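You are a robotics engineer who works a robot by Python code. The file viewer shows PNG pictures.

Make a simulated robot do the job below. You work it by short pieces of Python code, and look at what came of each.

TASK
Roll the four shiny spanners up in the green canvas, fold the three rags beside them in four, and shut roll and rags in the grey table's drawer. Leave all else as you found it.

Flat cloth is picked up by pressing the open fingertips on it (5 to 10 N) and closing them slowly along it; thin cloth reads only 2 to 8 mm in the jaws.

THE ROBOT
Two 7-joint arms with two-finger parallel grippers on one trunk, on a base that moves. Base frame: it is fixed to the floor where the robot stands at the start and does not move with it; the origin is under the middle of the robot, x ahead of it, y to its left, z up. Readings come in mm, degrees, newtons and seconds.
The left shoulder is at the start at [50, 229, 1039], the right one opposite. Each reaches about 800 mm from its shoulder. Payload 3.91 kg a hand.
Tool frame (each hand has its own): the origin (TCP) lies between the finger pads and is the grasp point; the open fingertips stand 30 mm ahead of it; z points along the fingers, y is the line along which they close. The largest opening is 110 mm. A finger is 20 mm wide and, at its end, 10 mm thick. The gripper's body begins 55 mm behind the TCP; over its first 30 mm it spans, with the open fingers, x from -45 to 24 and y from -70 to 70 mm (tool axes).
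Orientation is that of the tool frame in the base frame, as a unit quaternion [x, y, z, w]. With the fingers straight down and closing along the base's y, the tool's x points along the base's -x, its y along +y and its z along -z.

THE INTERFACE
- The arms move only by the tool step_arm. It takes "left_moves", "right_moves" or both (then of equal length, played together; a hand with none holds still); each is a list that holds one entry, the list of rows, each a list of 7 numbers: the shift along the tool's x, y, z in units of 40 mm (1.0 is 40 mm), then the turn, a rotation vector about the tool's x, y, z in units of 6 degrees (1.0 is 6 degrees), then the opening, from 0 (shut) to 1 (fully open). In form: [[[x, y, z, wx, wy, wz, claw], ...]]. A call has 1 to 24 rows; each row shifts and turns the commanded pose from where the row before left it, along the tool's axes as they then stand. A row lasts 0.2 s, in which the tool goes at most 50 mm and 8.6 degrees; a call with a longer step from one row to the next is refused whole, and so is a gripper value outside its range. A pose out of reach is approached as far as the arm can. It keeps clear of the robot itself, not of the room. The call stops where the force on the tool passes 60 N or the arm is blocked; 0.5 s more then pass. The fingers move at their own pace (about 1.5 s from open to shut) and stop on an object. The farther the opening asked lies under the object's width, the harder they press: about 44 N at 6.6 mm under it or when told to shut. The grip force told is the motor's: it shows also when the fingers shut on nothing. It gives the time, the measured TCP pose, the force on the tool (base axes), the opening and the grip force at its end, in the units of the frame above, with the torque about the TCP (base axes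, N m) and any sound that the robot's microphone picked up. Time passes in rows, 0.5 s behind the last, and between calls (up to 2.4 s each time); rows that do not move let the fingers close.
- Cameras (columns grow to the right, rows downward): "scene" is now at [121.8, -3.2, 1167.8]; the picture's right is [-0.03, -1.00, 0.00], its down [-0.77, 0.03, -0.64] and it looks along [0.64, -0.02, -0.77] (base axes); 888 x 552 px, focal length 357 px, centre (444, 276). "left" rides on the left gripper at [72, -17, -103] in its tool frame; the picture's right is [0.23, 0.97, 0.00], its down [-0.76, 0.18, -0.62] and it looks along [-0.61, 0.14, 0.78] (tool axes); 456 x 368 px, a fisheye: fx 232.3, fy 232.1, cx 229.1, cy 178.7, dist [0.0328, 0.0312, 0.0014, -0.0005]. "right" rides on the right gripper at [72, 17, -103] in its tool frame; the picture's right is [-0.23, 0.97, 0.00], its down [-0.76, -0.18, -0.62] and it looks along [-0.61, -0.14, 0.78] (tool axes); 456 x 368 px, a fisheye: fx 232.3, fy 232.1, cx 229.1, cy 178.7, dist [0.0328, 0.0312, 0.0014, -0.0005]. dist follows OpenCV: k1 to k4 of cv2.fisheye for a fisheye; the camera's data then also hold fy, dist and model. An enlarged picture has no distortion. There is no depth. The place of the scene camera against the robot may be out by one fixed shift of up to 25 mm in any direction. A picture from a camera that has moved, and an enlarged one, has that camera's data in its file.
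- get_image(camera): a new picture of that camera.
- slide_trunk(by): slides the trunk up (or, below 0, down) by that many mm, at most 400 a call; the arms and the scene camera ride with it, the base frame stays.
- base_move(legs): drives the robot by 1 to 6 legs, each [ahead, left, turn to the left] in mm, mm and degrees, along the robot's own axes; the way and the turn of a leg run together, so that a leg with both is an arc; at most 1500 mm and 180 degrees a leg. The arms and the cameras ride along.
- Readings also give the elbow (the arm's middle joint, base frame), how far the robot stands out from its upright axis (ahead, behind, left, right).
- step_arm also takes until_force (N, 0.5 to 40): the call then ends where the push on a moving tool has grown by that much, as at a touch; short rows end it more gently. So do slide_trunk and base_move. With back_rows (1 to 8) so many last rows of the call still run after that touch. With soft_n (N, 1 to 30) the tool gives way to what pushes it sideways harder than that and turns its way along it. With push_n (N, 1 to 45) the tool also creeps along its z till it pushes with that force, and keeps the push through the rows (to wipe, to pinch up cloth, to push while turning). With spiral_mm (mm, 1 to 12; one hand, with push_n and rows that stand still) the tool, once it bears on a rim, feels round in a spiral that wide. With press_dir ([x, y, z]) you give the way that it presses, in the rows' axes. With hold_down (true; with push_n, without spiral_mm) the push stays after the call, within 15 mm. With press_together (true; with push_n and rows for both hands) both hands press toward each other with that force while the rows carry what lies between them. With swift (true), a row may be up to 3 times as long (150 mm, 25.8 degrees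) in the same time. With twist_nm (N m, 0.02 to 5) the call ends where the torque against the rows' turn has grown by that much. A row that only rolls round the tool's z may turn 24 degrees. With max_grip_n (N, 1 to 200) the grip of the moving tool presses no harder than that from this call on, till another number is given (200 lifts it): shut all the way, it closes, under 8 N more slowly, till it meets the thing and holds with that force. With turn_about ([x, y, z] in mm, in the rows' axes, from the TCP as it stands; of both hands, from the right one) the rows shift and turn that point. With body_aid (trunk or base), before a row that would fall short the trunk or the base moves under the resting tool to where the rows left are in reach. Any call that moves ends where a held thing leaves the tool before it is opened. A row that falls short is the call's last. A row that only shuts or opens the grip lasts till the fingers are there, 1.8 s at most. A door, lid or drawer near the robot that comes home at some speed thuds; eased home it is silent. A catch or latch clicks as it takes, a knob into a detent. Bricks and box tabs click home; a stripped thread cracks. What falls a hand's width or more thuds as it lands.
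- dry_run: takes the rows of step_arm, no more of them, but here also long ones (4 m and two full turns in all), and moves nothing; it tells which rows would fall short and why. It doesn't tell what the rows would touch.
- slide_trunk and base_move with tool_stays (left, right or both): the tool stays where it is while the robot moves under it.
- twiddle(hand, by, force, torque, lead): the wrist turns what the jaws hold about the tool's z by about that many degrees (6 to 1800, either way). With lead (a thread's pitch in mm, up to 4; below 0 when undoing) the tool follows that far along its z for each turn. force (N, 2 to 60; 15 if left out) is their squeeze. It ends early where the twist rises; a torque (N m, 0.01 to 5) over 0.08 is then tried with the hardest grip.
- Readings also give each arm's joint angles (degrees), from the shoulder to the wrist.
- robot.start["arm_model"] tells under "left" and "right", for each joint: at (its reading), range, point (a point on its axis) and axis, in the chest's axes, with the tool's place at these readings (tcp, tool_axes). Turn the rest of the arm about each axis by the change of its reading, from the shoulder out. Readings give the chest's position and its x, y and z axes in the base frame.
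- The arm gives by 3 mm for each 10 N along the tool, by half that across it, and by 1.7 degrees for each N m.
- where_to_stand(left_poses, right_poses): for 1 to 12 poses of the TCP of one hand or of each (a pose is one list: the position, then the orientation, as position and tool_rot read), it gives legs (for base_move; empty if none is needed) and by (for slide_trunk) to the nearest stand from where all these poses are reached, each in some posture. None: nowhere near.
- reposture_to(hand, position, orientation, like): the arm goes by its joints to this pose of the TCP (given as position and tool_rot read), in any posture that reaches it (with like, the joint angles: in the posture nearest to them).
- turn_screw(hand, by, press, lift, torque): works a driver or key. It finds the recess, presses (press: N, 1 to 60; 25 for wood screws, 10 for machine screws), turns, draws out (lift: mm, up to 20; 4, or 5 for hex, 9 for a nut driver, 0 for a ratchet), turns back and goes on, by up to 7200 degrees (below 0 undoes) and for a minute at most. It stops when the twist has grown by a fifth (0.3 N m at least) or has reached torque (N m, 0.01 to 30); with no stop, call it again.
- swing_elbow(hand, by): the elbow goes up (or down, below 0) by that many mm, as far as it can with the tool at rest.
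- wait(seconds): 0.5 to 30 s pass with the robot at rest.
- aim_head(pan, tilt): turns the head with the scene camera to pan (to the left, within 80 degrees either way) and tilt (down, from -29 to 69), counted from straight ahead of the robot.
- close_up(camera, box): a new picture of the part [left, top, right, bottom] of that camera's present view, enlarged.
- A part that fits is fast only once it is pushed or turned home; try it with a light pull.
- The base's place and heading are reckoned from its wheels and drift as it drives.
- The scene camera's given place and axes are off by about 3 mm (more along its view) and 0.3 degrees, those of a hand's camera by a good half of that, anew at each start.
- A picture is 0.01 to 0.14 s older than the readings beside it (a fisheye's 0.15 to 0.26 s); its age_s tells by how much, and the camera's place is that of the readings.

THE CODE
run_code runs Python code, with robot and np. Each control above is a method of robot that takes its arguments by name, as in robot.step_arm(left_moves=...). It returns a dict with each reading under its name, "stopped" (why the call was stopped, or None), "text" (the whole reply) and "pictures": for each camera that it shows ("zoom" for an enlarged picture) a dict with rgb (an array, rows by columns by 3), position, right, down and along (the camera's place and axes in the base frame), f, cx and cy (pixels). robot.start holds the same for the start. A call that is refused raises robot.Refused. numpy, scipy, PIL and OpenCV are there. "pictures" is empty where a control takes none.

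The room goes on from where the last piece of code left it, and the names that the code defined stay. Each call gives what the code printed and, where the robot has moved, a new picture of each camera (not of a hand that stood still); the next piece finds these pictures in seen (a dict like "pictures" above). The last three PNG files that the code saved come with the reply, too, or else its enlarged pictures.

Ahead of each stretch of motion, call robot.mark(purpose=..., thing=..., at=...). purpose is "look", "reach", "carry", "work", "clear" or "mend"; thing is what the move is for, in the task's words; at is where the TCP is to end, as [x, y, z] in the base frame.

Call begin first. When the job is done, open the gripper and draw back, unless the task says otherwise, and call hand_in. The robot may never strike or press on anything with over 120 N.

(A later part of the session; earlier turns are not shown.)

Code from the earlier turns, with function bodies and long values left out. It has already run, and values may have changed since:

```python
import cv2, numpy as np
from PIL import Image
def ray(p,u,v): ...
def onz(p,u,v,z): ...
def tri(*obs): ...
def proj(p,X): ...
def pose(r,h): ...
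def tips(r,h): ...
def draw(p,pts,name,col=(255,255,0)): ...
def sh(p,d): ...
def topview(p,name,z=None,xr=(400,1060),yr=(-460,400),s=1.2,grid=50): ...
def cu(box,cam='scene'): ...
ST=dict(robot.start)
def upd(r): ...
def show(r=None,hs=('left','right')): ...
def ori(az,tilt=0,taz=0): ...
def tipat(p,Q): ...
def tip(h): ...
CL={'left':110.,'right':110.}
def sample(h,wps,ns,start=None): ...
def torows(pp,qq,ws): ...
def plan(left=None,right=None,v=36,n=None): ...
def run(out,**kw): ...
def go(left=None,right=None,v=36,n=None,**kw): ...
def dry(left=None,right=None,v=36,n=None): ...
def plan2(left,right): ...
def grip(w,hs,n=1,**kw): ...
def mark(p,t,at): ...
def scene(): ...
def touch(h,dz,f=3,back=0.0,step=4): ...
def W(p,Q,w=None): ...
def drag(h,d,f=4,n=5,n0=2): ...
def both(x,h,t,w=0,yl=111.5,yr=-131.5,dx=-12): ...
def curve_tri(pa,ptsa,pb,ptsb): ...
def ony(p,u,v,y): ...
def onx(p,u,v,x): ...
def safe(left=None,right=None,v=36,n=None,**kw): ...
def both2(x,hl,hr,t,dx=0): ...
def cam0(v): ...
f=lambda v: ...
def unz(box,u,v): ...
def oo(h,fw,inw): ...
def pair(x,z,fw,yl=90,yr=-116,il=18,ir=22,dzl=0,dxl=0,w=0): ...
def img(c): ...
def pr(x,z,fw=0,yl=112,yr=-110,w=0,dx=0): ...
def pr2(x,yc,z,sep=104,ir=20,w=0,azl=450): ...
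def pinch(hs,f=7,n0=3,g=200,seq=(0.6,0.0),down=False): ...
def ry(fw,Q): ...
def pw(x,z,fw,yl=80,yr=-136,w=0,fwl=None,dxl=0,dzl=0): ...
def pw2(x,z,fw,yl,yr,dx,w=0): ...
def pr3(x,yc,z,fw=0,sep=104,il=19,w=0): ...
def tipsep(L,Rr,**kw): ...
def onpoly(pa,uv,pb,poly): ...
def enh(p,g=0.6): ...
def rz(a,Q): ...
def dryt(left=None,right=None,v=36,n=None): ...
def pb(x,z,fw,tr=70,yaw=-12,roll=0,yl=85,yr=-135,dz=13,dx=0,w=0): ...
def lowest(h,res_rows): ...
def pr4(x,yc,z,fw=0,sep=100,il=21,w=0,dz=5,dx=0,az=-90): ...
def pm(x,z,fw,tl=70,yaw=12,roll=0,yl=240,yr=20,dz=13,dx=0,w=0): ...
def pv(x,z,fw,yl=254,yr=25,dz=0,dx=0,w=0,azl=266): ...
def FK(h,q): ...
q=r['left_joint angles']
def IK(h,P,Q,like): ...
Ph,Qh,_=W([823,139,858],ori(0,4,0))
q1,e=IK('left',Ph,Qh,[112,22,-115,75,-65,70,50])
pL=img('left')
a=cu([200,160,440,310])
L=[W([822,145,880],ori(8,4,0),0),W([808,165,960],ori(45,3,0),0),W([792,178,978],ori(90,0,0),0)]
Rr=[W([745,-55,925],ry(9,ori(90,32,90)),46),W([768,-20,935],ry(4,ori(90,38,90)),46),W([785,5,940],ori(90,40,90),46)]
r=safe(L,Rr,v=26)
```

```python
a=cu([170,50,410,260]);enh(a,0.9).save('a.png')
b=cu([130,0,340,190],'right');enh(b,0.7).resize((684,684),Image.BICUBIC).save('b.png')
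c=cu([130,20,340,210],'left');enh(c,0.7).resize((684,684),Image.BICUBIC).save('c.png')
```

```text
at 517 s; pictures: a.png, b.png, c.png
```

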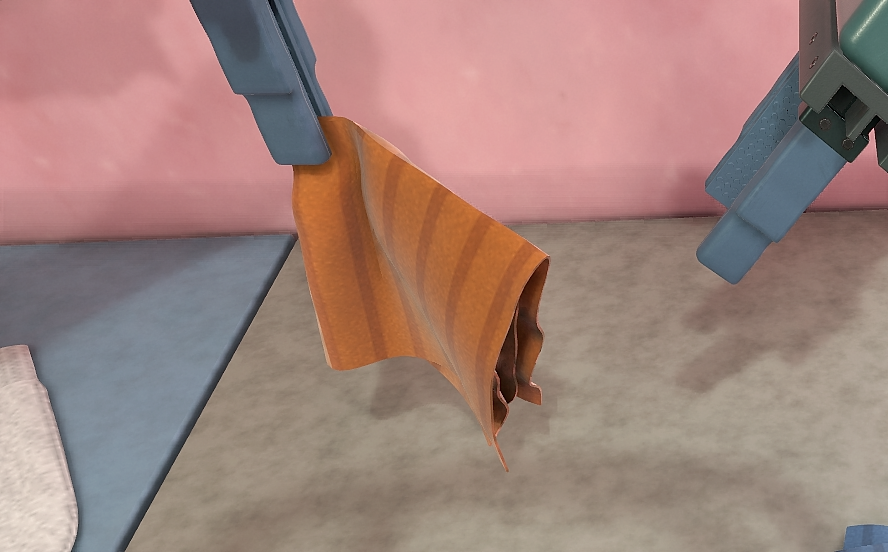

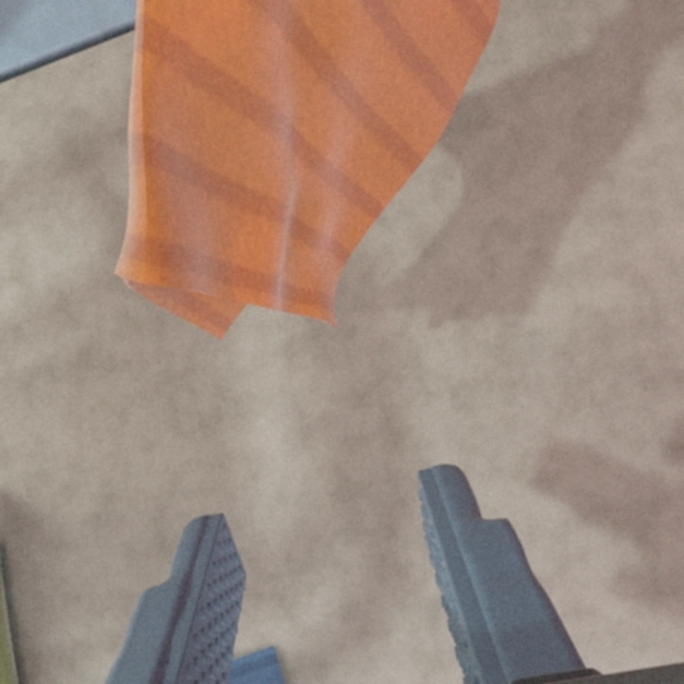

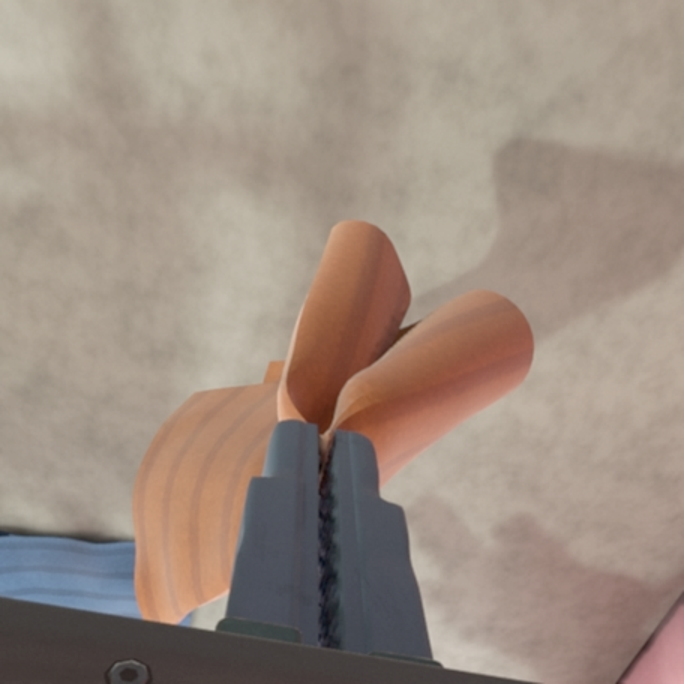

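```python
E,e=tri((a,549,256),(b,116/1.5,271/1.5));print(E,e)
rd=np.array([(116,271),(127,230),(128,140),(137,50),(138,0)])/1.5
for uv in [(525,240),(480,212),(430,178)]: print('R',onpoly(a,uv,b,rd))
print('far corner',tri((a,541,404),(b,335/1.5,322/1.5)),'near',tri((a,507,471),(b,221/1.5,339/1.5)))
fe=np.array([(116,271),(160,290),(210,295),(245,305),(335,322)])/1.5
for uv in [(544,290),(540,320),(543,340)]: print('F',onpoly(a,uv,b,fe))
print(tip('left'))
```

```text
[747.2  76.2 951.6] [0.1, 0.1]
R (array([753.6,  86.1, 955. ]), np.float64(0.1))
R (array([761.5, 103.7, 963.2]), np.float64(0.6))
R (array([770.4, 122.7, 973.3]), np.float64(18.5))
far corner (array([796.3, 115.3, 835.5]), [1.8, 1.8]) near (array([744.1, 122.2, 835. ]), [2.9, 2.9])
F (array([748.8,  82.6, 934.8]), np.float64(0.1))
F (array([753.5,  89.6, 917.1]), np.float64(0.2))
F (array([764.2,  94.5, 899.2]), np.float64(0.1))
[791.7 178.2 974. ]
at 517 s; pictures: none, as the robot has not moved
```

```python
Rr=[W([742,55,955],ori(70,37,70),44),W([754,95,937],ori(66,32,66),44)]
mark('reach','orange rag',Rr[-1][0])
r=safe(None,Rr,v=18)
if r and not r['stopped']: grip(0,['right'])
print(tip('left'),tip('right'),np.linalg.norm(tip('left')-tip('right')))
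a=cu([170,50,410,260]);enh(a,0.9).save('a.png')
```

```text
t 519.5 stopped None
  right [747.7  80.3 962. ] z [0.22, 0.48, -0.85] x [0.35, 0.78, 0.53] F [-1.1 -0.3 -0.2] w 44.0 g 0.0 q [120, 6, -112, 84, -60, 45, 4]
  > right joints allow a turn about the tool's z of: [210.0, -180.0]
t 520.4 stopped None
  right [747.7  80.3 962.3] z [0.22, 0.48, -0.85] x [0.35, 0.78, 0.53] F [-0.9 -0.5 -0.1] w 3.1 g 43.6 q [120, 6, -112, 84, -60, 45, 4]
  > right joints allow a turn about the tool's z of: [210.0, -180.0]
[791.7 178.3 974. ] [754.2  94.7 936.8] 98.90239364544813
at 521 s; pictures: scene, right, a.png
```

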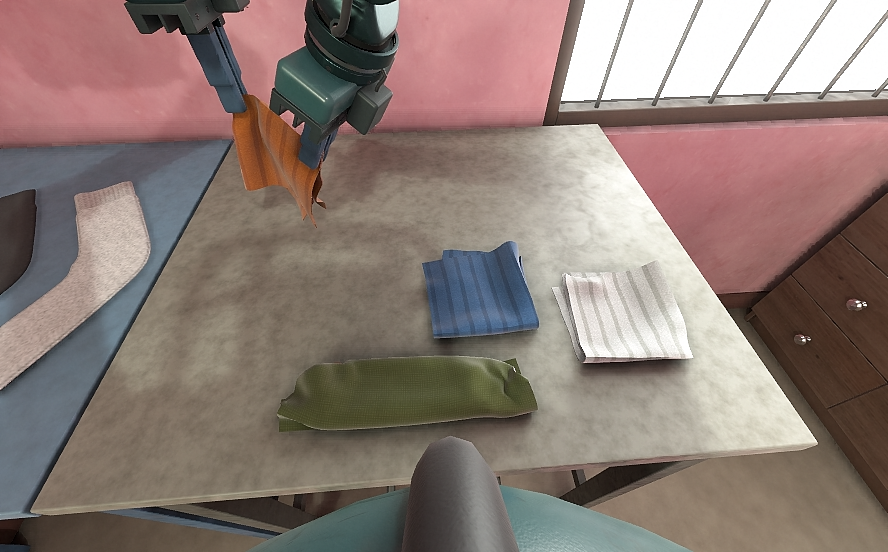

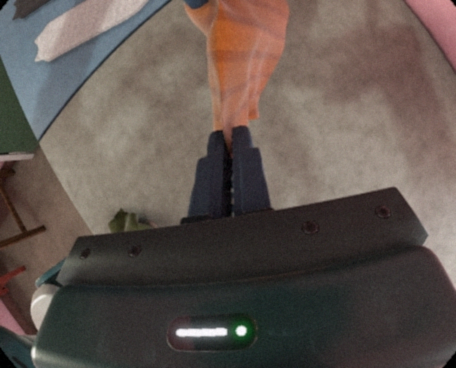

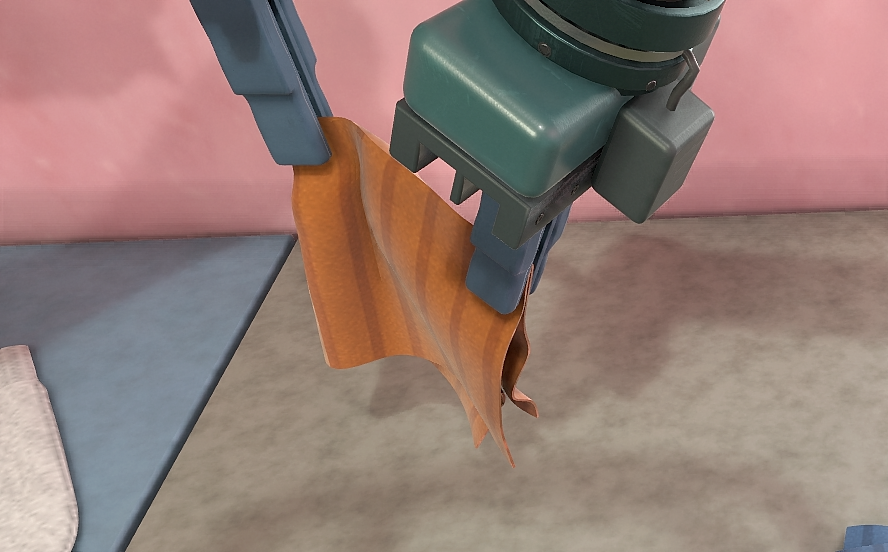

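```python
def pr5(x,yc,z,fw=0,sep=99,ir=21,w=0,dz=5,dx=0,az=90):
    return W([x+dx,yc+sep/2,z+dz],ry(fw,ori(az)),w),W([x,yc-sep/2,z],ry(fw,ori(90,ir,90)),w)
wp=[pr5(790,112,935,0,ir=24,dz=8),pr5(772,102,880,3,dz=6),pr5(720,100,835,8,dz=4,dx=-3,az=87),pr5(665,100,811,14,dz=2,dx=-5,az=85),pr5(636,100,803,17,dz=-1,dx=-5,az=84)]
L=[w[0] for w in wp];Rr=[w[1] for w in wp]
res=tipsep(L,Rr,v=22)
mark('work','orange rag',L[-1][0])
r=safe(L,Rr,v=22)
print(tip('left'),tip('right'))
```

```text
[97. 97. 98. 99. 99. 99. 99. 99. 99. 99. 99. 99. 99. 99. 99. 99.]
t 524.8 stopped None
  left [623.  149.5 831. ] z [0.29, -0.0, -0.96] x [0.1, 0.99, 0.03] F [ 0.  -1.1  0.1] w 2.8 g 6.9 q [113, 53, -120, 137, -107, 70, 170]
  right [627.5  39.3 829.4] z [0.27, 0.36, -0.89] x [-0.1, 0.93, 0.34] F [-0.6 -0.1 -0.1] w 3.1 g 44.0 q [123, 1, -126, 116, -102, 32, 29]
  > left joints allow a turn about the tool's z of: [350.0, 0.0]
  > right joints allow a turn about the tool's z of: [210.0, -220.0]
[631.7 149.4 802.3] [635.6  50.1 802.6]
at 525 s; pictures: scene, right, left
```

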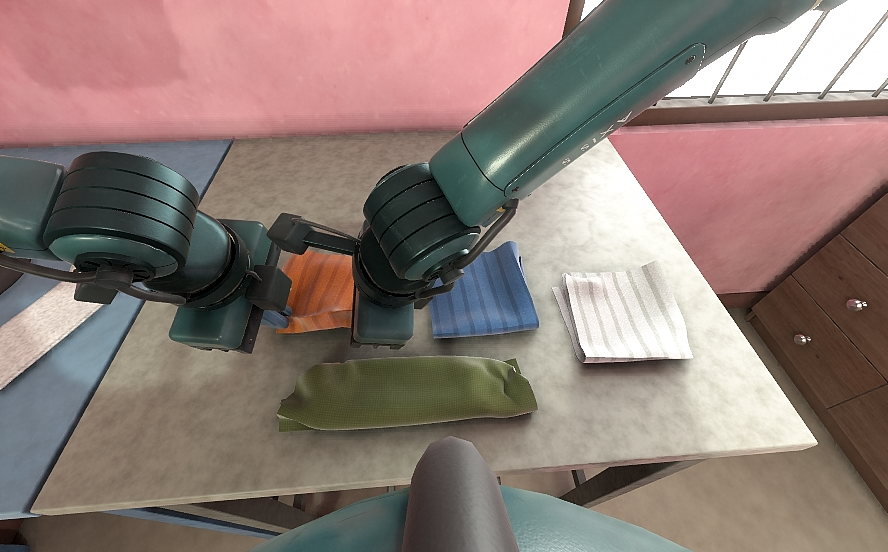

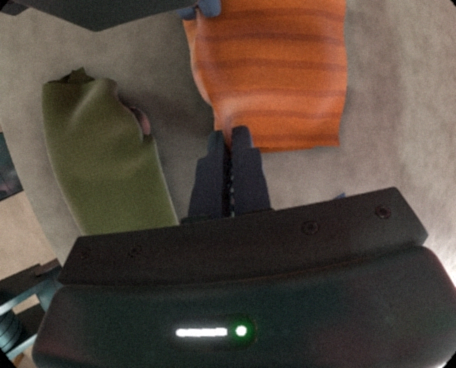

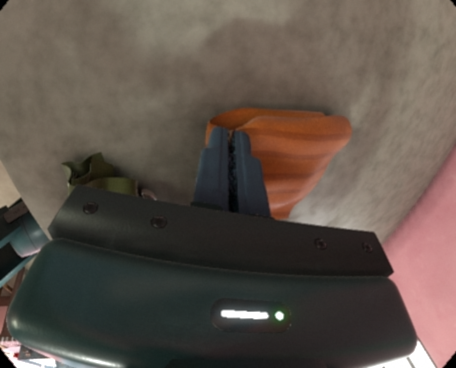

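```python
mark('clear','orange rag',(610,215,960))
grip(16,['left','right'])
Pl,Ql=pose(ST,'left');Pr,Qr=pose(ST,'right')
L=[(Pl-Ql.apply([0,0,40]),Ql,16),W([640,260,930],ry(12,ori(15)),60)]
Rr=[(Pr-Qr.apply([0,0,40]),Qr,16),W([690,-215,925],ry(42,ori(90,10,90)),50)]
r=safe(L,Rr,v=[20,34]);print(r['left_elbow'],r['right_elbow'])
s0=scene();topview([s0],'t.png',z=790,xr=(450,850),yr=(-380,250),s=1.8)
a=cu([250,220,550,450]);Image.fromarray(a['rgb']).save('a.png')
```

```text
t 525.3 stopped None
  left [622.9 149.5 831. ] z [0.29, -0.0, -0.96] x [0.1, 0.99, 0.03] F [-0.1 -1.2 -0.3] w 15.8 g 0.0 q [113, 53, -120, 137, -107, 70, 170]
  right [627.8  39.9 830.1] z [0.27, 0.36, -0.89] x [-0.1, 0.93, 0.34] F [-0.6 -0.1  0. ] w 16.1 g 0.1 q [123, 1, -126, 116, -102, 32, 29]
  > left joints allow a turn about the tool's z of: [350.0, 0.0]
  > right joints allow a turn about the tool's z of: [210.0, -220.0]
t 528.2 stopped None
  left [633.3 259.8 959.6] z [0.21, 0.0, -0.98] x [0.95, 0.25, 0.2] F [-0.1 -0.9 -0.1] w 60.1 g 0.0 q [128, 73, -109, 126, -80, 91, 67]
  right [ 669.9 -220.5  947. ] z [0.66, 0.18, -0.73] x [-0.12, 0.98, 0.13] F [-1.1  0.2 -0.7] w 50.2 g 0.1 q [134, 61, -124, 141, -115, 60, -6]
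  > left joints allow a turn about the tool's z of: [240.0, -100.0]
  > right joints allow a turn about the tool's z of: [180.0, -170.0]
[399.0, 483.9, 1098.0] [437.1, -529.1, 1141.9]
at 528 s; pictures: scene, right, left, t.png, a.png
```

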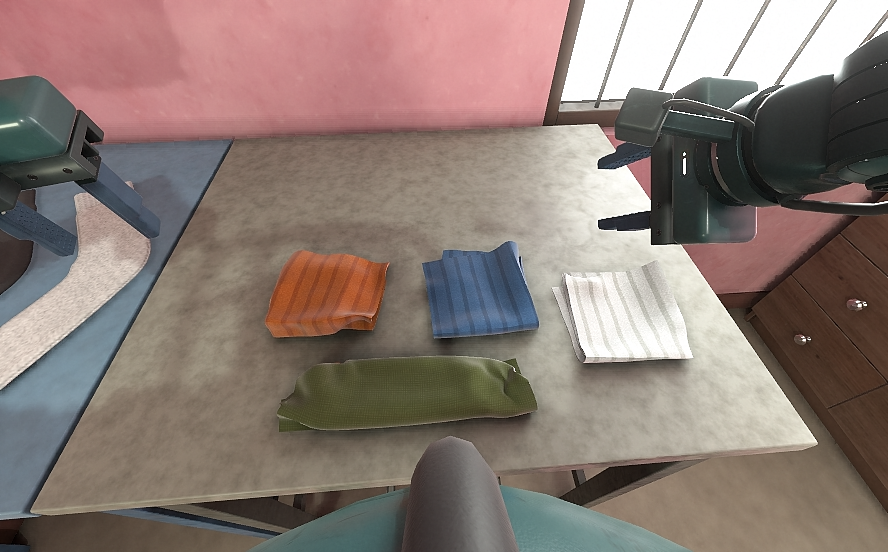

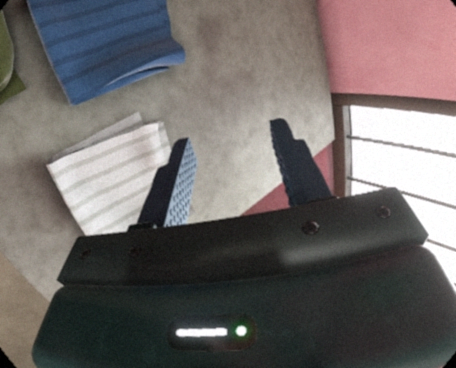

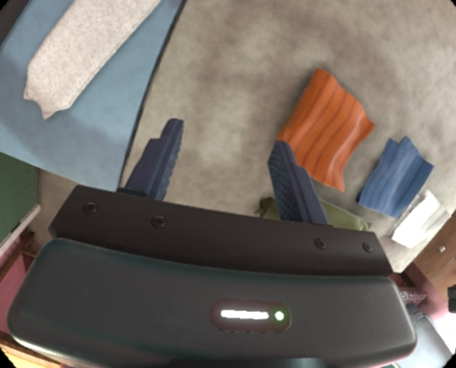

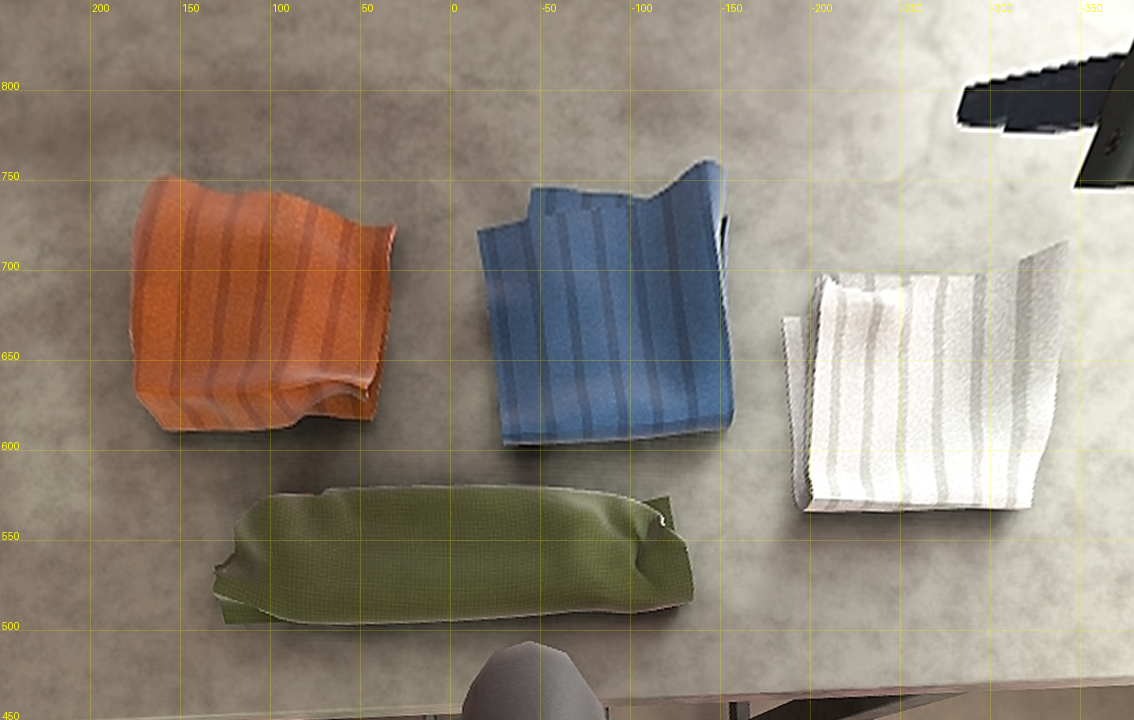

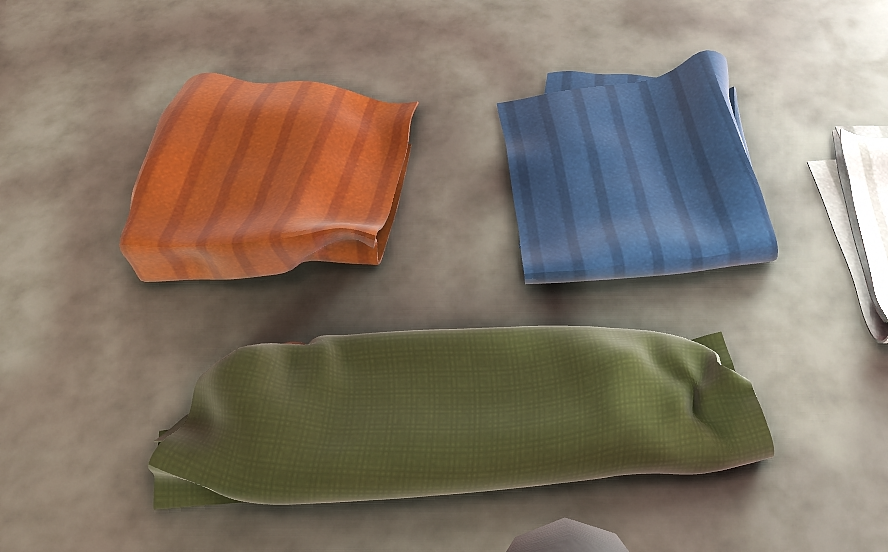

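```python
mark('reach','drawer',(215,-220,947))
r=upd(robot.base_move(legs=[[-455,0,0]]));show(r);print(r['robot x, y, heading'],r['chest position'],r['stands out'])
```

```text
t 531.0 stopped None
  left [191.4 258.1 959.4] z [0.21, -0.0, -0.98] x [0.95, 0.24, 0.2] F [ 0.3 -1.  -0.2] w 60.1 g 0.1 q [128, 73, -109, 126, -80, 91, 67]
  right [ 219.2 -222.7  946.9] z [0.66, 0.16, -0.73] x [-0.1, 0.99, 0.13] F [-1.1  0.  -0.5] w 50.2 g 0.0 q [134, 61, -124, 141, -115, 60, -6]
[-190.1, -31.8, -1.1] [-186.4, -31.9, 1035.4] [460.0, 300.0, 590.0, 560.0]
at 531 s; pictures: scene, right, left
```

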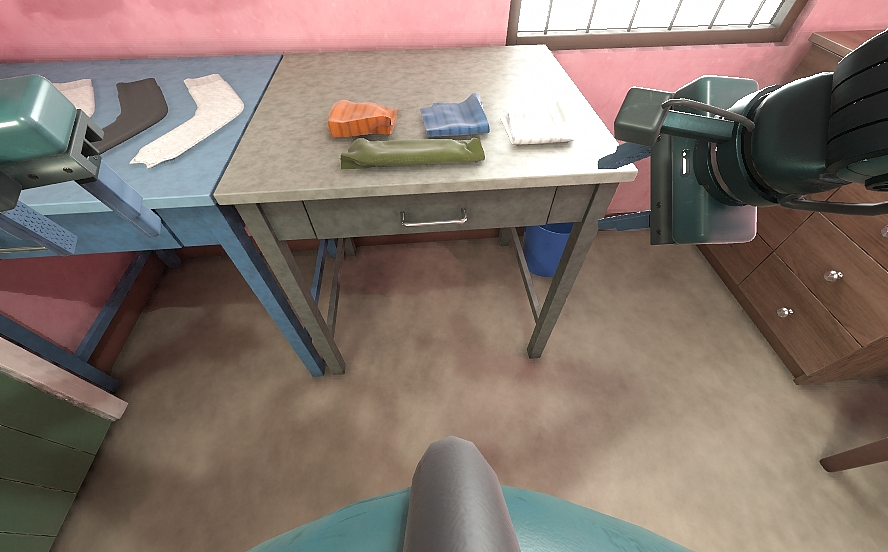

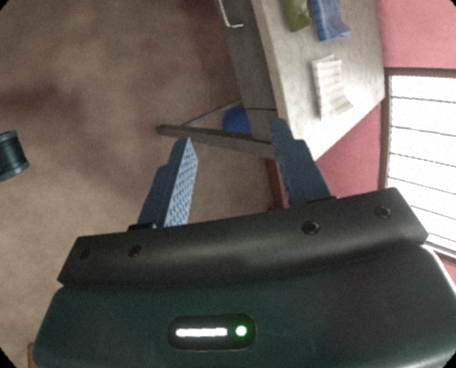

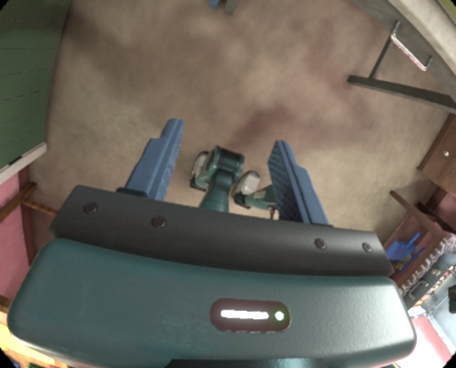

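```python
s0=scene();pR=img('right')
a=cu([290,160,570,260]);enh(a,0.7).save('a.png')
b=cu([195,0,295,80],'right');enh(b,0.6).resize((684,684),Image.BICUBIC).save('b.png')
print('table corners',onz(s0,215,195,781),onz(s0,638,170,781))
print('door foot',onz(s0,125,405,0),onz(s0,45,552,0))
```

```text
table corners [454.  329.6 781. ] [ 488.5 -414.4  781. ]
door foot [411.3 980.5   0. ] [ 33.8 990.8   0. ]
at 531 s; pictures: a.png, b.png
```

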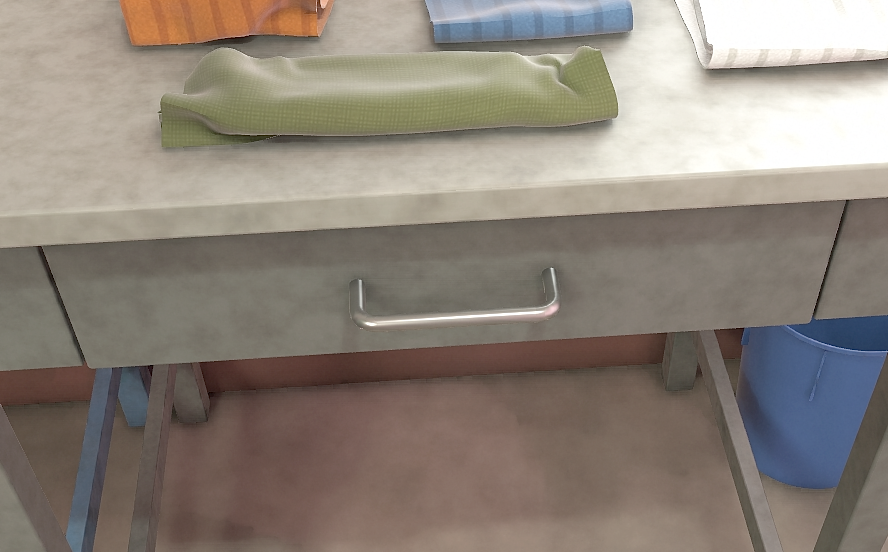

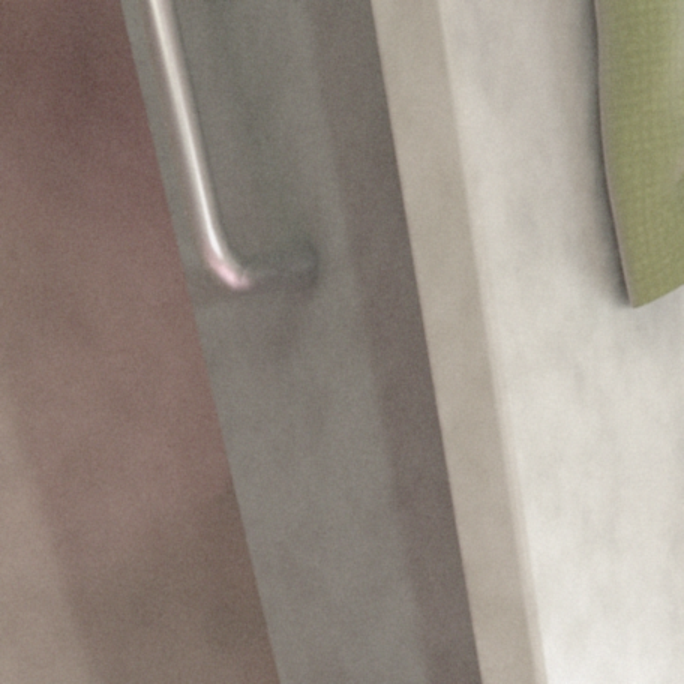

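```python
H1,e=tri((a,551,310),(b,225/1.5,270/1.5));print('bend',H1,e)
print('post',tri((a,549,272),(b,312/1.5,268/1.5)))
for z in (685,691,697):
    print(z,'bar',onz(a,372,322,z),onz(a,455,318,z),onz(a,540,314,z),'posts',onz(a,357,285,z),onz(a,549,272,z))
print('top edge',onz(a,200,203,781),onz(a,455,190,781),onz(a,800,168,781))
for x in (495,505): print('front',x,onx(a,88,368,x-10),onx(a,812,321,x+10),onx(a,41,246,x-10),onx(a,846,201,x+10))
print('lower top edge',onx(a,455,223,471))
```

```text
bend [478.3 -99.5 681.4] [0.6, 0.6]
post (array([ 516.6, -101.7,  679.6]), [1.0, 1.0])
685 bar [469.9  12.6 685. ] [470.9 -38.7 685. ] [471.8 -91.6 685. ] posts [505.1  22.6 685. ] [ 511.5 -100.6  685. ]
691 bar [463.2  12.  691. ] [464.2 -38.6 691. ] [465.2 -90.8 691. ] posts [498.   21.9 691. ] [504.3 -99.7 691. ]
697 bar [456.6  11.4 697. ] [457.6 -38.5 697. ] [458.5 -90.1 697. ] posts [491.   21.2 697. ] [497.2 -98.9 697. ]
top edge [464.3  98.7 781. ] [468.9 -40.8 781. ] [ 479.4 -236.   781. ]
front 495 [485.  200.9 640.1] [ 505.  -280.2  640.4] [485.  201.2 739.4] [ 505.  -279.4  738.1]
front 505 [495.  205.2 630.4] [ 515.  -284.7  631.1] [495.  205.5 731.6] [ 515.  -283.8  730.6]
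lower top edge [471.  -40.4 757. ]
at 531 s; pictures: none, as the robot has not moved
```

```python
QH=rz(6,ry(75,ori(90)))
zH=QH.apply([0,0,1]);Hc=np.array([474,-39,682.])
Rr=[W([330,-120,790],rz(4,ry(62,ori(90))),44),W(Hc-zH*40,QH,44)]
mark('reach','drawer',Hc)
r=safe(None,Rr,v=34);print(r['right_elbow'])
a=cu([330,170,560,300]);enh(a,0.7).save('a.png')
b=cu([130,10,330,200],'right');enh(b,0.6).resize((684,684),Image.BICUBIC).save('b.png')
```

```text
NOT RUN 11 right hand would fall short: row 8, 9, 10, 11 (row 8: joint 3, 5 at its end (1 is at the shoulder); short by 30.0 mm and 2.0 degrees; another posture of the arm reaches the last pose; with body_aid the robot looks for a place from which the rows are in reach)
Traceback (most recent call last):
  File "code202", line 5, in <module>
    r=safe(None,Rr,v=34);print(r['right_elbow'])
                               ~^^^^^^^^^^^^^^^
TypeError: 'NoneType' object is not subscriptable
at 531 s; pictures: scene
```

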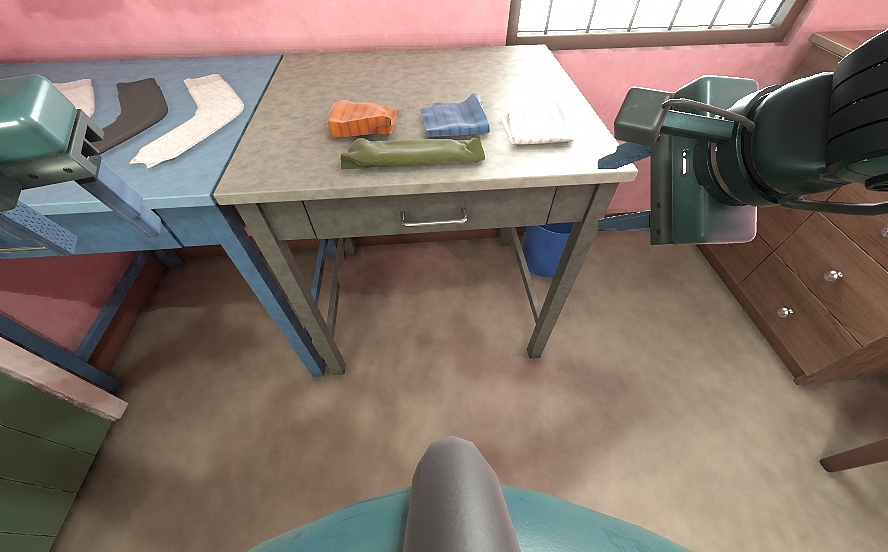

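```python
q0=np.array(ST['right_joint angles'])
for yaw in (6,20):
  QH=rz(yaw,ry(75,ori(90)));zH=QH.apply([0,0,1])
  for like in ([70,10,-100,55,-60,-35,-30],[40,10,-50,55,-90,-35,-30],[90,30,-130,55,-40,-35,-30],[20,0,-20,55,-120,-35,-30]):
    out=[]
    for d in (70,10,160,330):
        P=Hc-zH*10-np.array([d-10,0,0])
        q,e=IK('right',P,QH,like if d==70 else q)
        out.append((np.round(q).astype(int).tolist(),round(e,1),np.round(FK('right',q)[2][3]).astype(int).tolist()))
    print(yaw);[print('   ',o) for o in out]
```

```text
6
    ([78, 0, -137, 73, -3, -67, -134], np.float64(0.0), [160, -252, 956])
    ([75, -4, -136, 56, -2, -54, -134], np.float64(0.0), [155, -233, 944])
    ([78, 2, -138, 92, -4, -84, -134], np.float64(0.0), [160, -262, 954])
    ([67, -4, -141, 111, -8, -115, -134], np.float64(0.0), [139, -235, 902])
6
    ([11, -23, -7, 66, -118, -7, -172], np.float64(28.8), [-64, -140, 760])
    ([26, -23, -2, 50, -116, -9, -172], np.float64(18.9), [4, -143, 788])
    ([-8, -23, -13, 86, -121, -5, -172], np.float64(31.4), [-161, -136, 752])
    ([-43, -23, -24, 110, -130, -5, -172], np.float64(5.4), [-319, -130, 818])
6
    ([83, -6, -147, 73, 4, -67, -125], np.float64(0.0), [163, -222, 979])
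    ([79, -8, -147, 56, 4, -54, -127], np.float64(0.0), [157, -212, 961])
    ([83, -6, -147, 92, 4, -84, -124], np.float64(0.0), [164, -225, 983])
    ([67, -4, -142, 111, -8, -115, -134], np.float64(0.0), [139, -235, 902])
6
    ([10, -23, -3, 72, -164, 6, -127], np.float64(29.7), [-69, -141, 758])
    ([24, -23, 3, 54, -164, 1, -127], np.float64(25.0), [-2, -144, 784])
    ([-9, -23, -10, 91, -164, 7, -129], np.float64(30.3), [-163, -137, 752])
    ([-43, -23, -24, 110, -130, -5, -172], np.float64(5.4), [-319, -130, 818])
20
    ([83, 2, -145, 76, -15, -58, -123], np.float64(0.0), [165, -264, 980])
    ([80, -1, -145, 59, -18, -45, -119], np.float64(0.0), [162, -249, 963])
    ([83, 3, -146, 95, -15, -74, -127], np.float64(0.0), [165, -274, 982])
    ([71, 1, -147, 116, -20, -105, -136], np.float64(0.0), [148, -262, 920])
20
    ([11, -18, -7, 76, -164, 18, -124], np.float64(0.1), [-62, -163, 751])
    ([25, -16, -7, 59, -160, 13, -123], np.float64(0.0), [3, -176, 773])
    ([-7, -20, -11, 95, -164, 21, -129], np.float64(0.0), [-155, -151, 746])
    ([-39, -13, -23, 116, -164, 10, -132], np.float64(0.0), [-313, -181, 790])
20
    ([83, 1, -147, 76, -15, -58, -121], np.float64(0.0), [166, -259, 983])
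    ([80, -2, -147, 59, -17, -45, -117], np.float64(0.0), [162, -245, 966])
    ([84, 2, -147, 95, -14, -75, -126], np.float64(0.0), [166, -269, 984])
    ([71, 1, -147, 116, -20, -105, -136], np.float64(0.0), [148, -262, 920])
20
    ([11, -18, -7, 76, -164, 18, -124], np.float64(0.1), [-62, -163, 751])
    ([25, -16, -7, 59, -160, 13, -123], np.float64(0.0), [3, -176, 773])
    ([-7, -20, -11, 95, -164, 21, -129], np.float64(0.0), [-155, -151, 746])
    ([-39, -13, -23, 116, -164, 10, -132], np.float64(0.0), [-313, -181, 790])
at 531 s; pictures: none, as the robot has not moved
```

```python
QH=rz(24,ry(72,ori(90)));zH=QH.apply([0,0,1])
Ppre=Hc-zH*85
q1,e=IK('right',Ppre,QH,[76,2,-132,76,-22,-52,-122]);print(np.round(q1),e,Ppre)
for s in np.linspace(0,1,11):
    P,M,pts=FK('right',q0+(q1-q0)*s);print(np.round(P+M[:,2]*30),np.round(pts[3]),np.round(P+M@[72,17,-103]))
q=q1
for d in (10,160,330):
    q,e=IK('right',Hc-zH*10-np.array([d-10,0,0]),QH,q);print(np.round(q),e,np.round(FK('right',q)[2][5]))
```

```text
[  86.   13. -140.   85.  -22.  -51. -128.] 0.0028333851990177306 [400.1 -71.9 708.3]
[ 239. -218.  925.] [ -18. -527. 1142.] [ 157. -168. 1043.]
[ 234. -179.  888.] [   7. -513. 1144.] [ 162. -150. 1019.]
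[ 231. -141.  862.] [  33. -497. 1142.] [ 169. -134. 1001.]
[ 236. -105.  843.] [  58. -479. 1136.] [ 180. -121.  984.]
[250. -74. 829.] [  81. -460. 1125.] [ 194. -110.  966.]
[275. -48. 815.] [ 103. -440. 1111.] [211. -99. 944.]
[307. -32. 798.] [ 122. -418. 1093.] [228. -88. 916.]
[342. -25. 777.] [ 138. -395. 1073.] [245. -77. 882.]
[377. -28. 753.] [ 150. -372. 1050.] [261. -65. 844.]
[406. -41. 726.] [ 158. -347. 1025.] [274. -53. 801.]
[426. -60. 699.] [ 162. -322.  999.] [286. -44. 756.]
[  79.    3. -138.   60.  -24.  -38. -123.] 0.007243287924823996 [ 300. -116.  744.]
[  82.   10. -140.   96.  -20.  -67. -134.] 0.007327649682753052 [ 150. -116.  744.]
[  71.    8. -144.  118.  -25.  -97. -142.] 0.005786002036390012 [ -20. -116.  744.]
at 531 s; pictures: none, as the robot has not moved
```

```python
mark('reach','drawer',Hc-zH*10)
r=upd(robot.reposture_to(hand='right',position=[float(v) for v in Ppre],orientation=[float(v) for v in QH.as_quat()],like=[float(v) for v in q1]));show(r,['right']);print(r['right_elbow'])
a=cu([350,170,580,300]);enh(a,0.7).save('a.png')
b=cu([120,0,340,200],'right');enh(b,0.6).resize((684,684),Image.BICUBIC).save('b.png')
```

```text
t 534.1 stopped None
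  right [399.8 -72.3 707.7] z [0.87, 0.39, -0.31] x [-0.41, 0.91, 0.0] F [-2.  -0.1 -0.6] w 50.2 g 0.0 q [85, 14, -138, 85, -22, -50, -130]
[160.1, -325.9, 995.0]
at 534 s; pictures: scene, right, a.png, b.png
```

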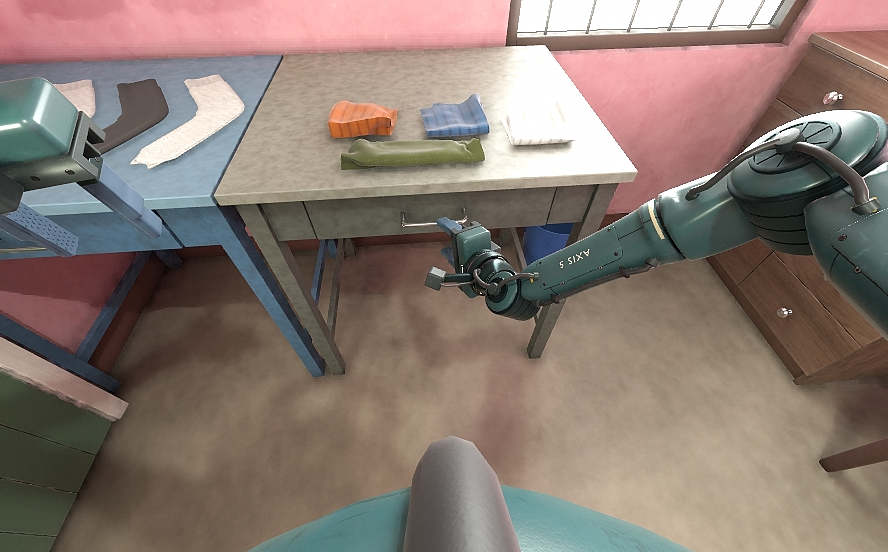

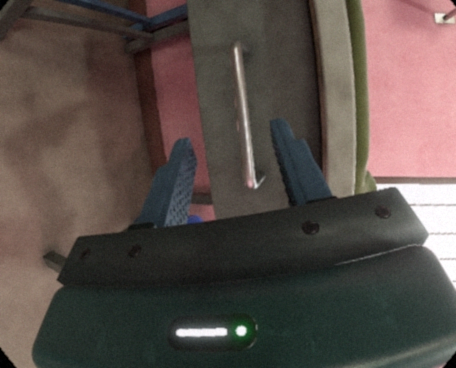

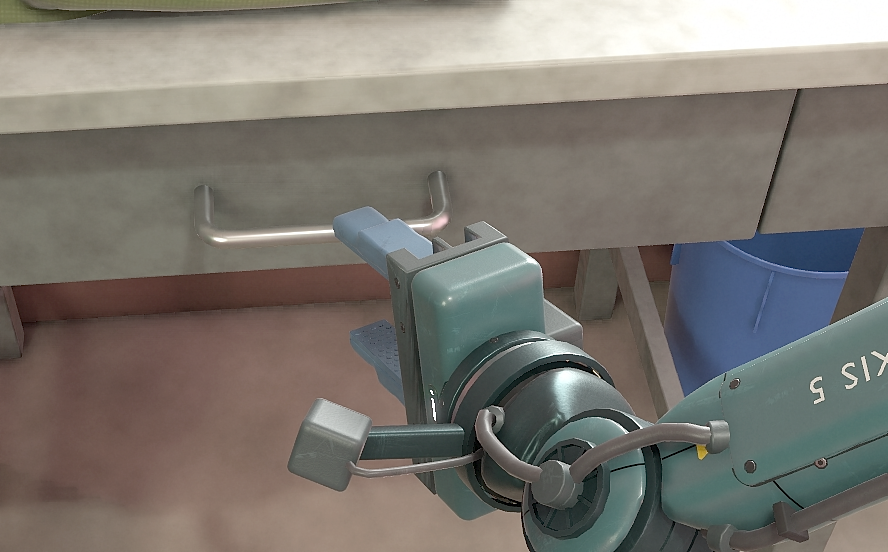

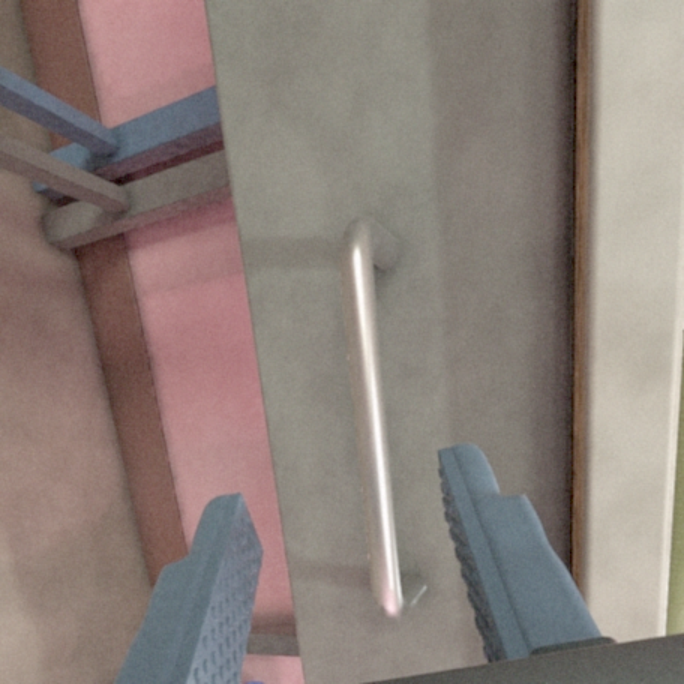

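```python
B1,e1=tri((a,209,233),(b,361/1.5,232/1.5));B2,e2=tri((a,438,220),(b,389/1.5,603/1.5));print(B1,e1,B2,e2)
print('posts',tri((a,204,191),(b,386/1.5,255/1.5)),tri((a,437,177),(b,415/1.5,587/1.5)))
print('bar mid',onpoly(a,(300,235),b,np.array([(360,250),(372,420),(387,595)])/1.5))
print('front top/bottom',onx(b,575/1.5,300/1.5,505),onx(b,248/1.5,300/1.5,505))
```

```text
[461.2  15.4 697.6] [2.7, 2.7] [456.6 -97.4 702.2] [1.7, 1.7]
posts (array([496.3,  18.5, 694.9]), [3.0, 3.0]) (array([ 487.6, -100.1,  703.3]), [2.1, 2.1])
bar mid (array([451.2, -27.5, 701.3]), np.float64(0.9))
front top/bottom [505.   -7.1 757.4] [505.   12.6 634.9]
at 534 s; pictures: none, as the robot has not moved
```

```python
Hc=np.array([459,-40,699.])
mark('reach','drawer',Hc-zH*8)
r=safe(None,[(Hc-zH*8,QH,42)],v=16,until_force=6)
if r and not r['stopped']: grip(0,['right'])
b=cu([120,40,340,230],'right');enh(b,0.6).resize((684,684),Image.BICUBIC).save('b.png')
```

```text
t 537.0 stopped None
  right [451.9 -42.6 701.5] z [0.87, 0.38, -0.31] x [-0.4, 0.91, 0.0] F [-1.9 -0.1 -0.6] w 42.2 g 0.2 q [76, 10, -125, 68, -23, -38, -137]
  > right joints allow a turn about the tool's z of: [280.0, -50.0]
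t 538.5 stopped None
  right [451.1 -43.1 699.9] z [0.87, 0.39, -0.31] x [-0.4, 0.92, 0.03] F [-5.3 -0.6 -5.3] w 10.8 g 44.1 q [76, 11, -125, 68, -24, -38, -136]
  > right joints allow a turn about the tool's z of: [280.0, -50.0]
at 539 s; pictures: scene, right, b.png
```

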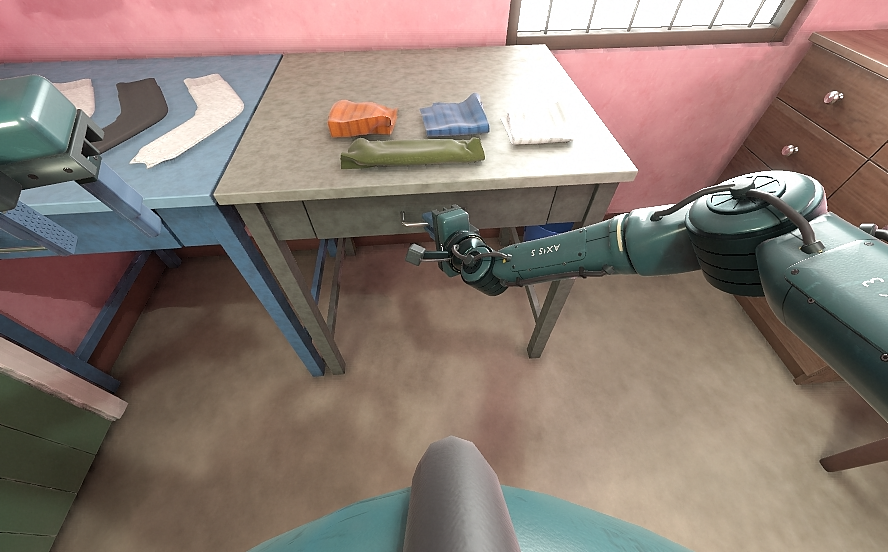

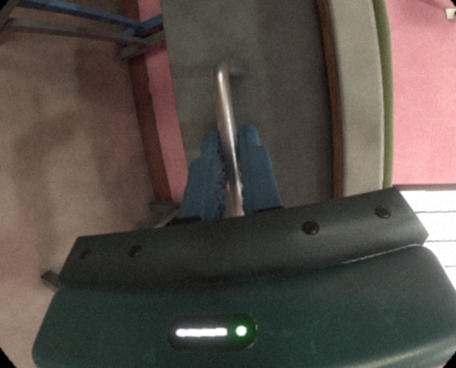

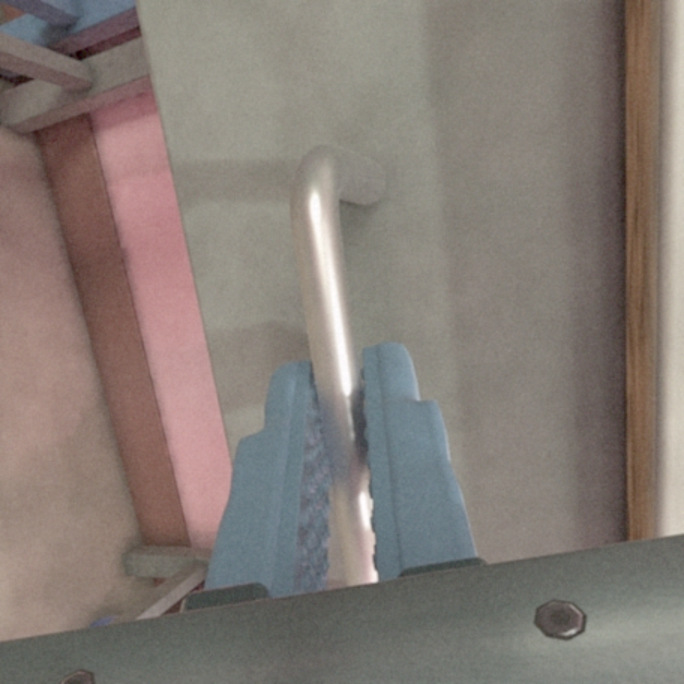

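```python
def slide(h,d,n,**kw):
    P,Q=pose(ST,h);s=Q.inv().apply(np.array(d,float))/n/40
    r=run({h:[[float(v) for v in [*s,0,0,0,CL[h]/110]]]*n},**kw);show(r,[h]);return r
ud=np.array([np.cos(np.radians(2.7)),np.sin(np.radians(2.7)),0])
P0=pose(ST,'right')[0].copy()
mark('work','drawer',P0-ud*300)
r=slide('right',-ud*300,20,soft_n=6,until_force=28)
print(pose(ST,'right')[0]-P0,r['right_elbow'])
```

```text
t 551.0 stopped None
  right [157.2 -52.3 695.4] z [0.89, 0.38, -0.25] x [-0.37, 0.93, 0.07] F [2.1 5.4 2.1] w 9.6 g 43.7 q [61, 21, -132, 118, -37, -90, -151]
  > right joints allow a turn about the tool's z of: [310.0, -30.0]
[-293.9   -9.2   -4.5] [109.9, -361.1, 882.0]
at 551 s; pictures: scene, right
```

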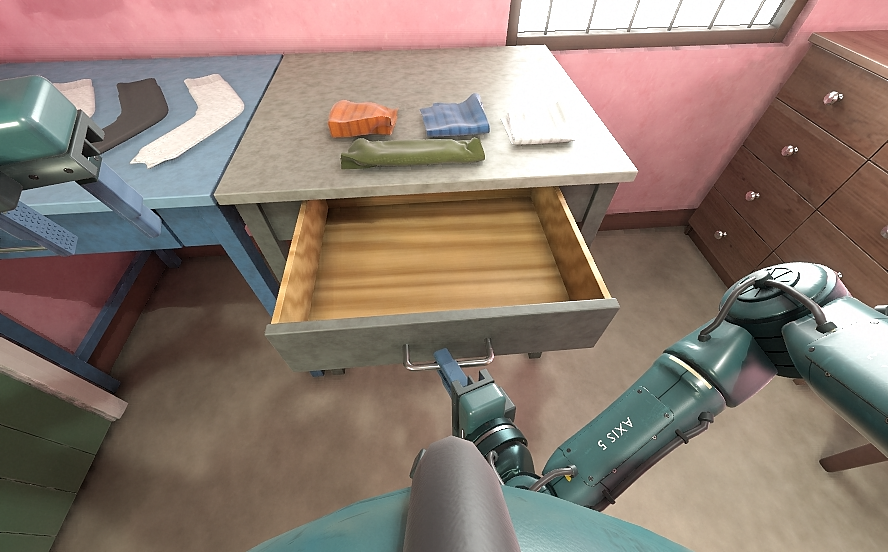

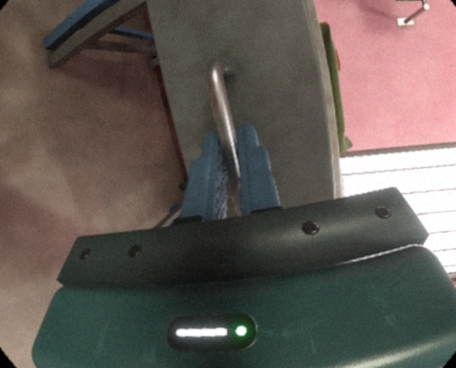

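```python
a=cu([250,150,650,400]);enh(a,0.85).save('a.png')
c=cu([400,280,520,380]);enh(c,0.85).save('c.png')
```

```text
at 551 s; pictures: a.png, c.png
```

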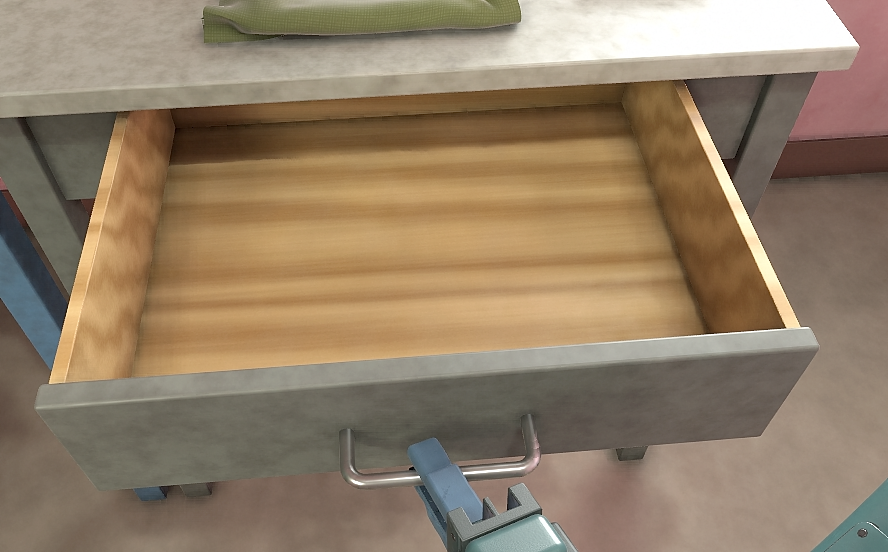

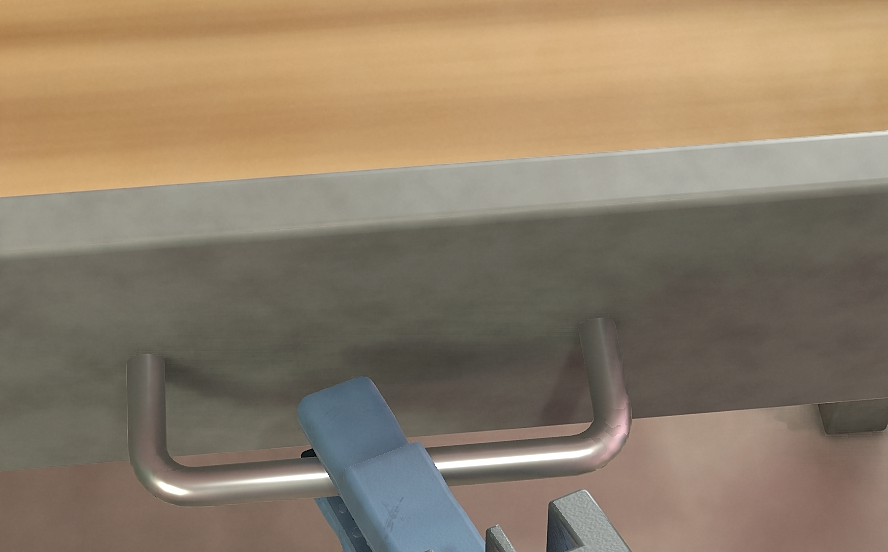

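```python
print('bar',onz(c,370,478,695),'posts',onz(c,146,362,695),onz(c,600,328,695), 'tip',tip('right'))
for z in (745,752):
    print(z,'front top outer',onz(a,37,407,z),onz(a,818,345,z),'inner',onz(a,42,385,z),onz(a,808,328,z))
for z in (740,746):
    print(z,'side inner top',onz(a,66,382,z),onz(a,129,112,z),onz(a,786,328,z),onz(a,674,82,z))
for z in (640,650,660):
    print(z,'floor',onz(a,131,377,z),onz(a,176,128,z),onz(a,622,102,z),onz(a,708,333,z))
print('front bottom',onx(a,97,490,190),onx(a,762,436,212))
print('edge',onz(a,100,90,781),onz(a,440,70,781),onz(a,800,49,781))
```

```text
bar [163.1 -47.  695. ] posts [198.8  10.2 695. ] [ 202.8 -110.7  695. ] tip [184.  -41.  687.9]
745 front top outer [197.7 192.2 745. ] [ 218.1 -293.7  745. ] inner [213.2 193.2 745. ] [ 231.6 -292.1  745. ]
752 front top outer [193.4 188.4 752. ] [ 213.5 -289.3  752. ] inner [208.7 189.4 752. ] [ 226.7 -287.7  752. ]
740 side inner top [217.9 181.6 740. ] [483.2 193.2 740. ] [ 235.8 -280.8  740. ] [ 500.5 -272.7  740. ]
746 side inner top [214.  178.5 746. ] [475.5 190.  746. ] [ 231.6 -277.2  746. ] [ 492.6 -269.3  746. ]
640 floor [285.2 183.2 640. ] [583.4 194.2 640. ] [ 602. -267.  640.] [ 303.6 -275.3  640. ]
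650 floor [278.6 179.1 650. ] [571.1 189.9 650. ] [ 589.4 -262.5  650. ] [ 296.7 -270.6  650. ]
660 floor [272.1 174.9 660. ] [558.8 185.5 660. ] [ 576.7 -258.   660. ] [ 289.8 -266.   660. ]
front bottom [190.  187.1 645. ] [ 212.  -291.4  636.1]
edge [458.8 198.9 781. ] [471.1 -66.5 781. ] [ 484.7 -363.6  781. ]
at 551 s; pictures: none, as the robot has not moved
```

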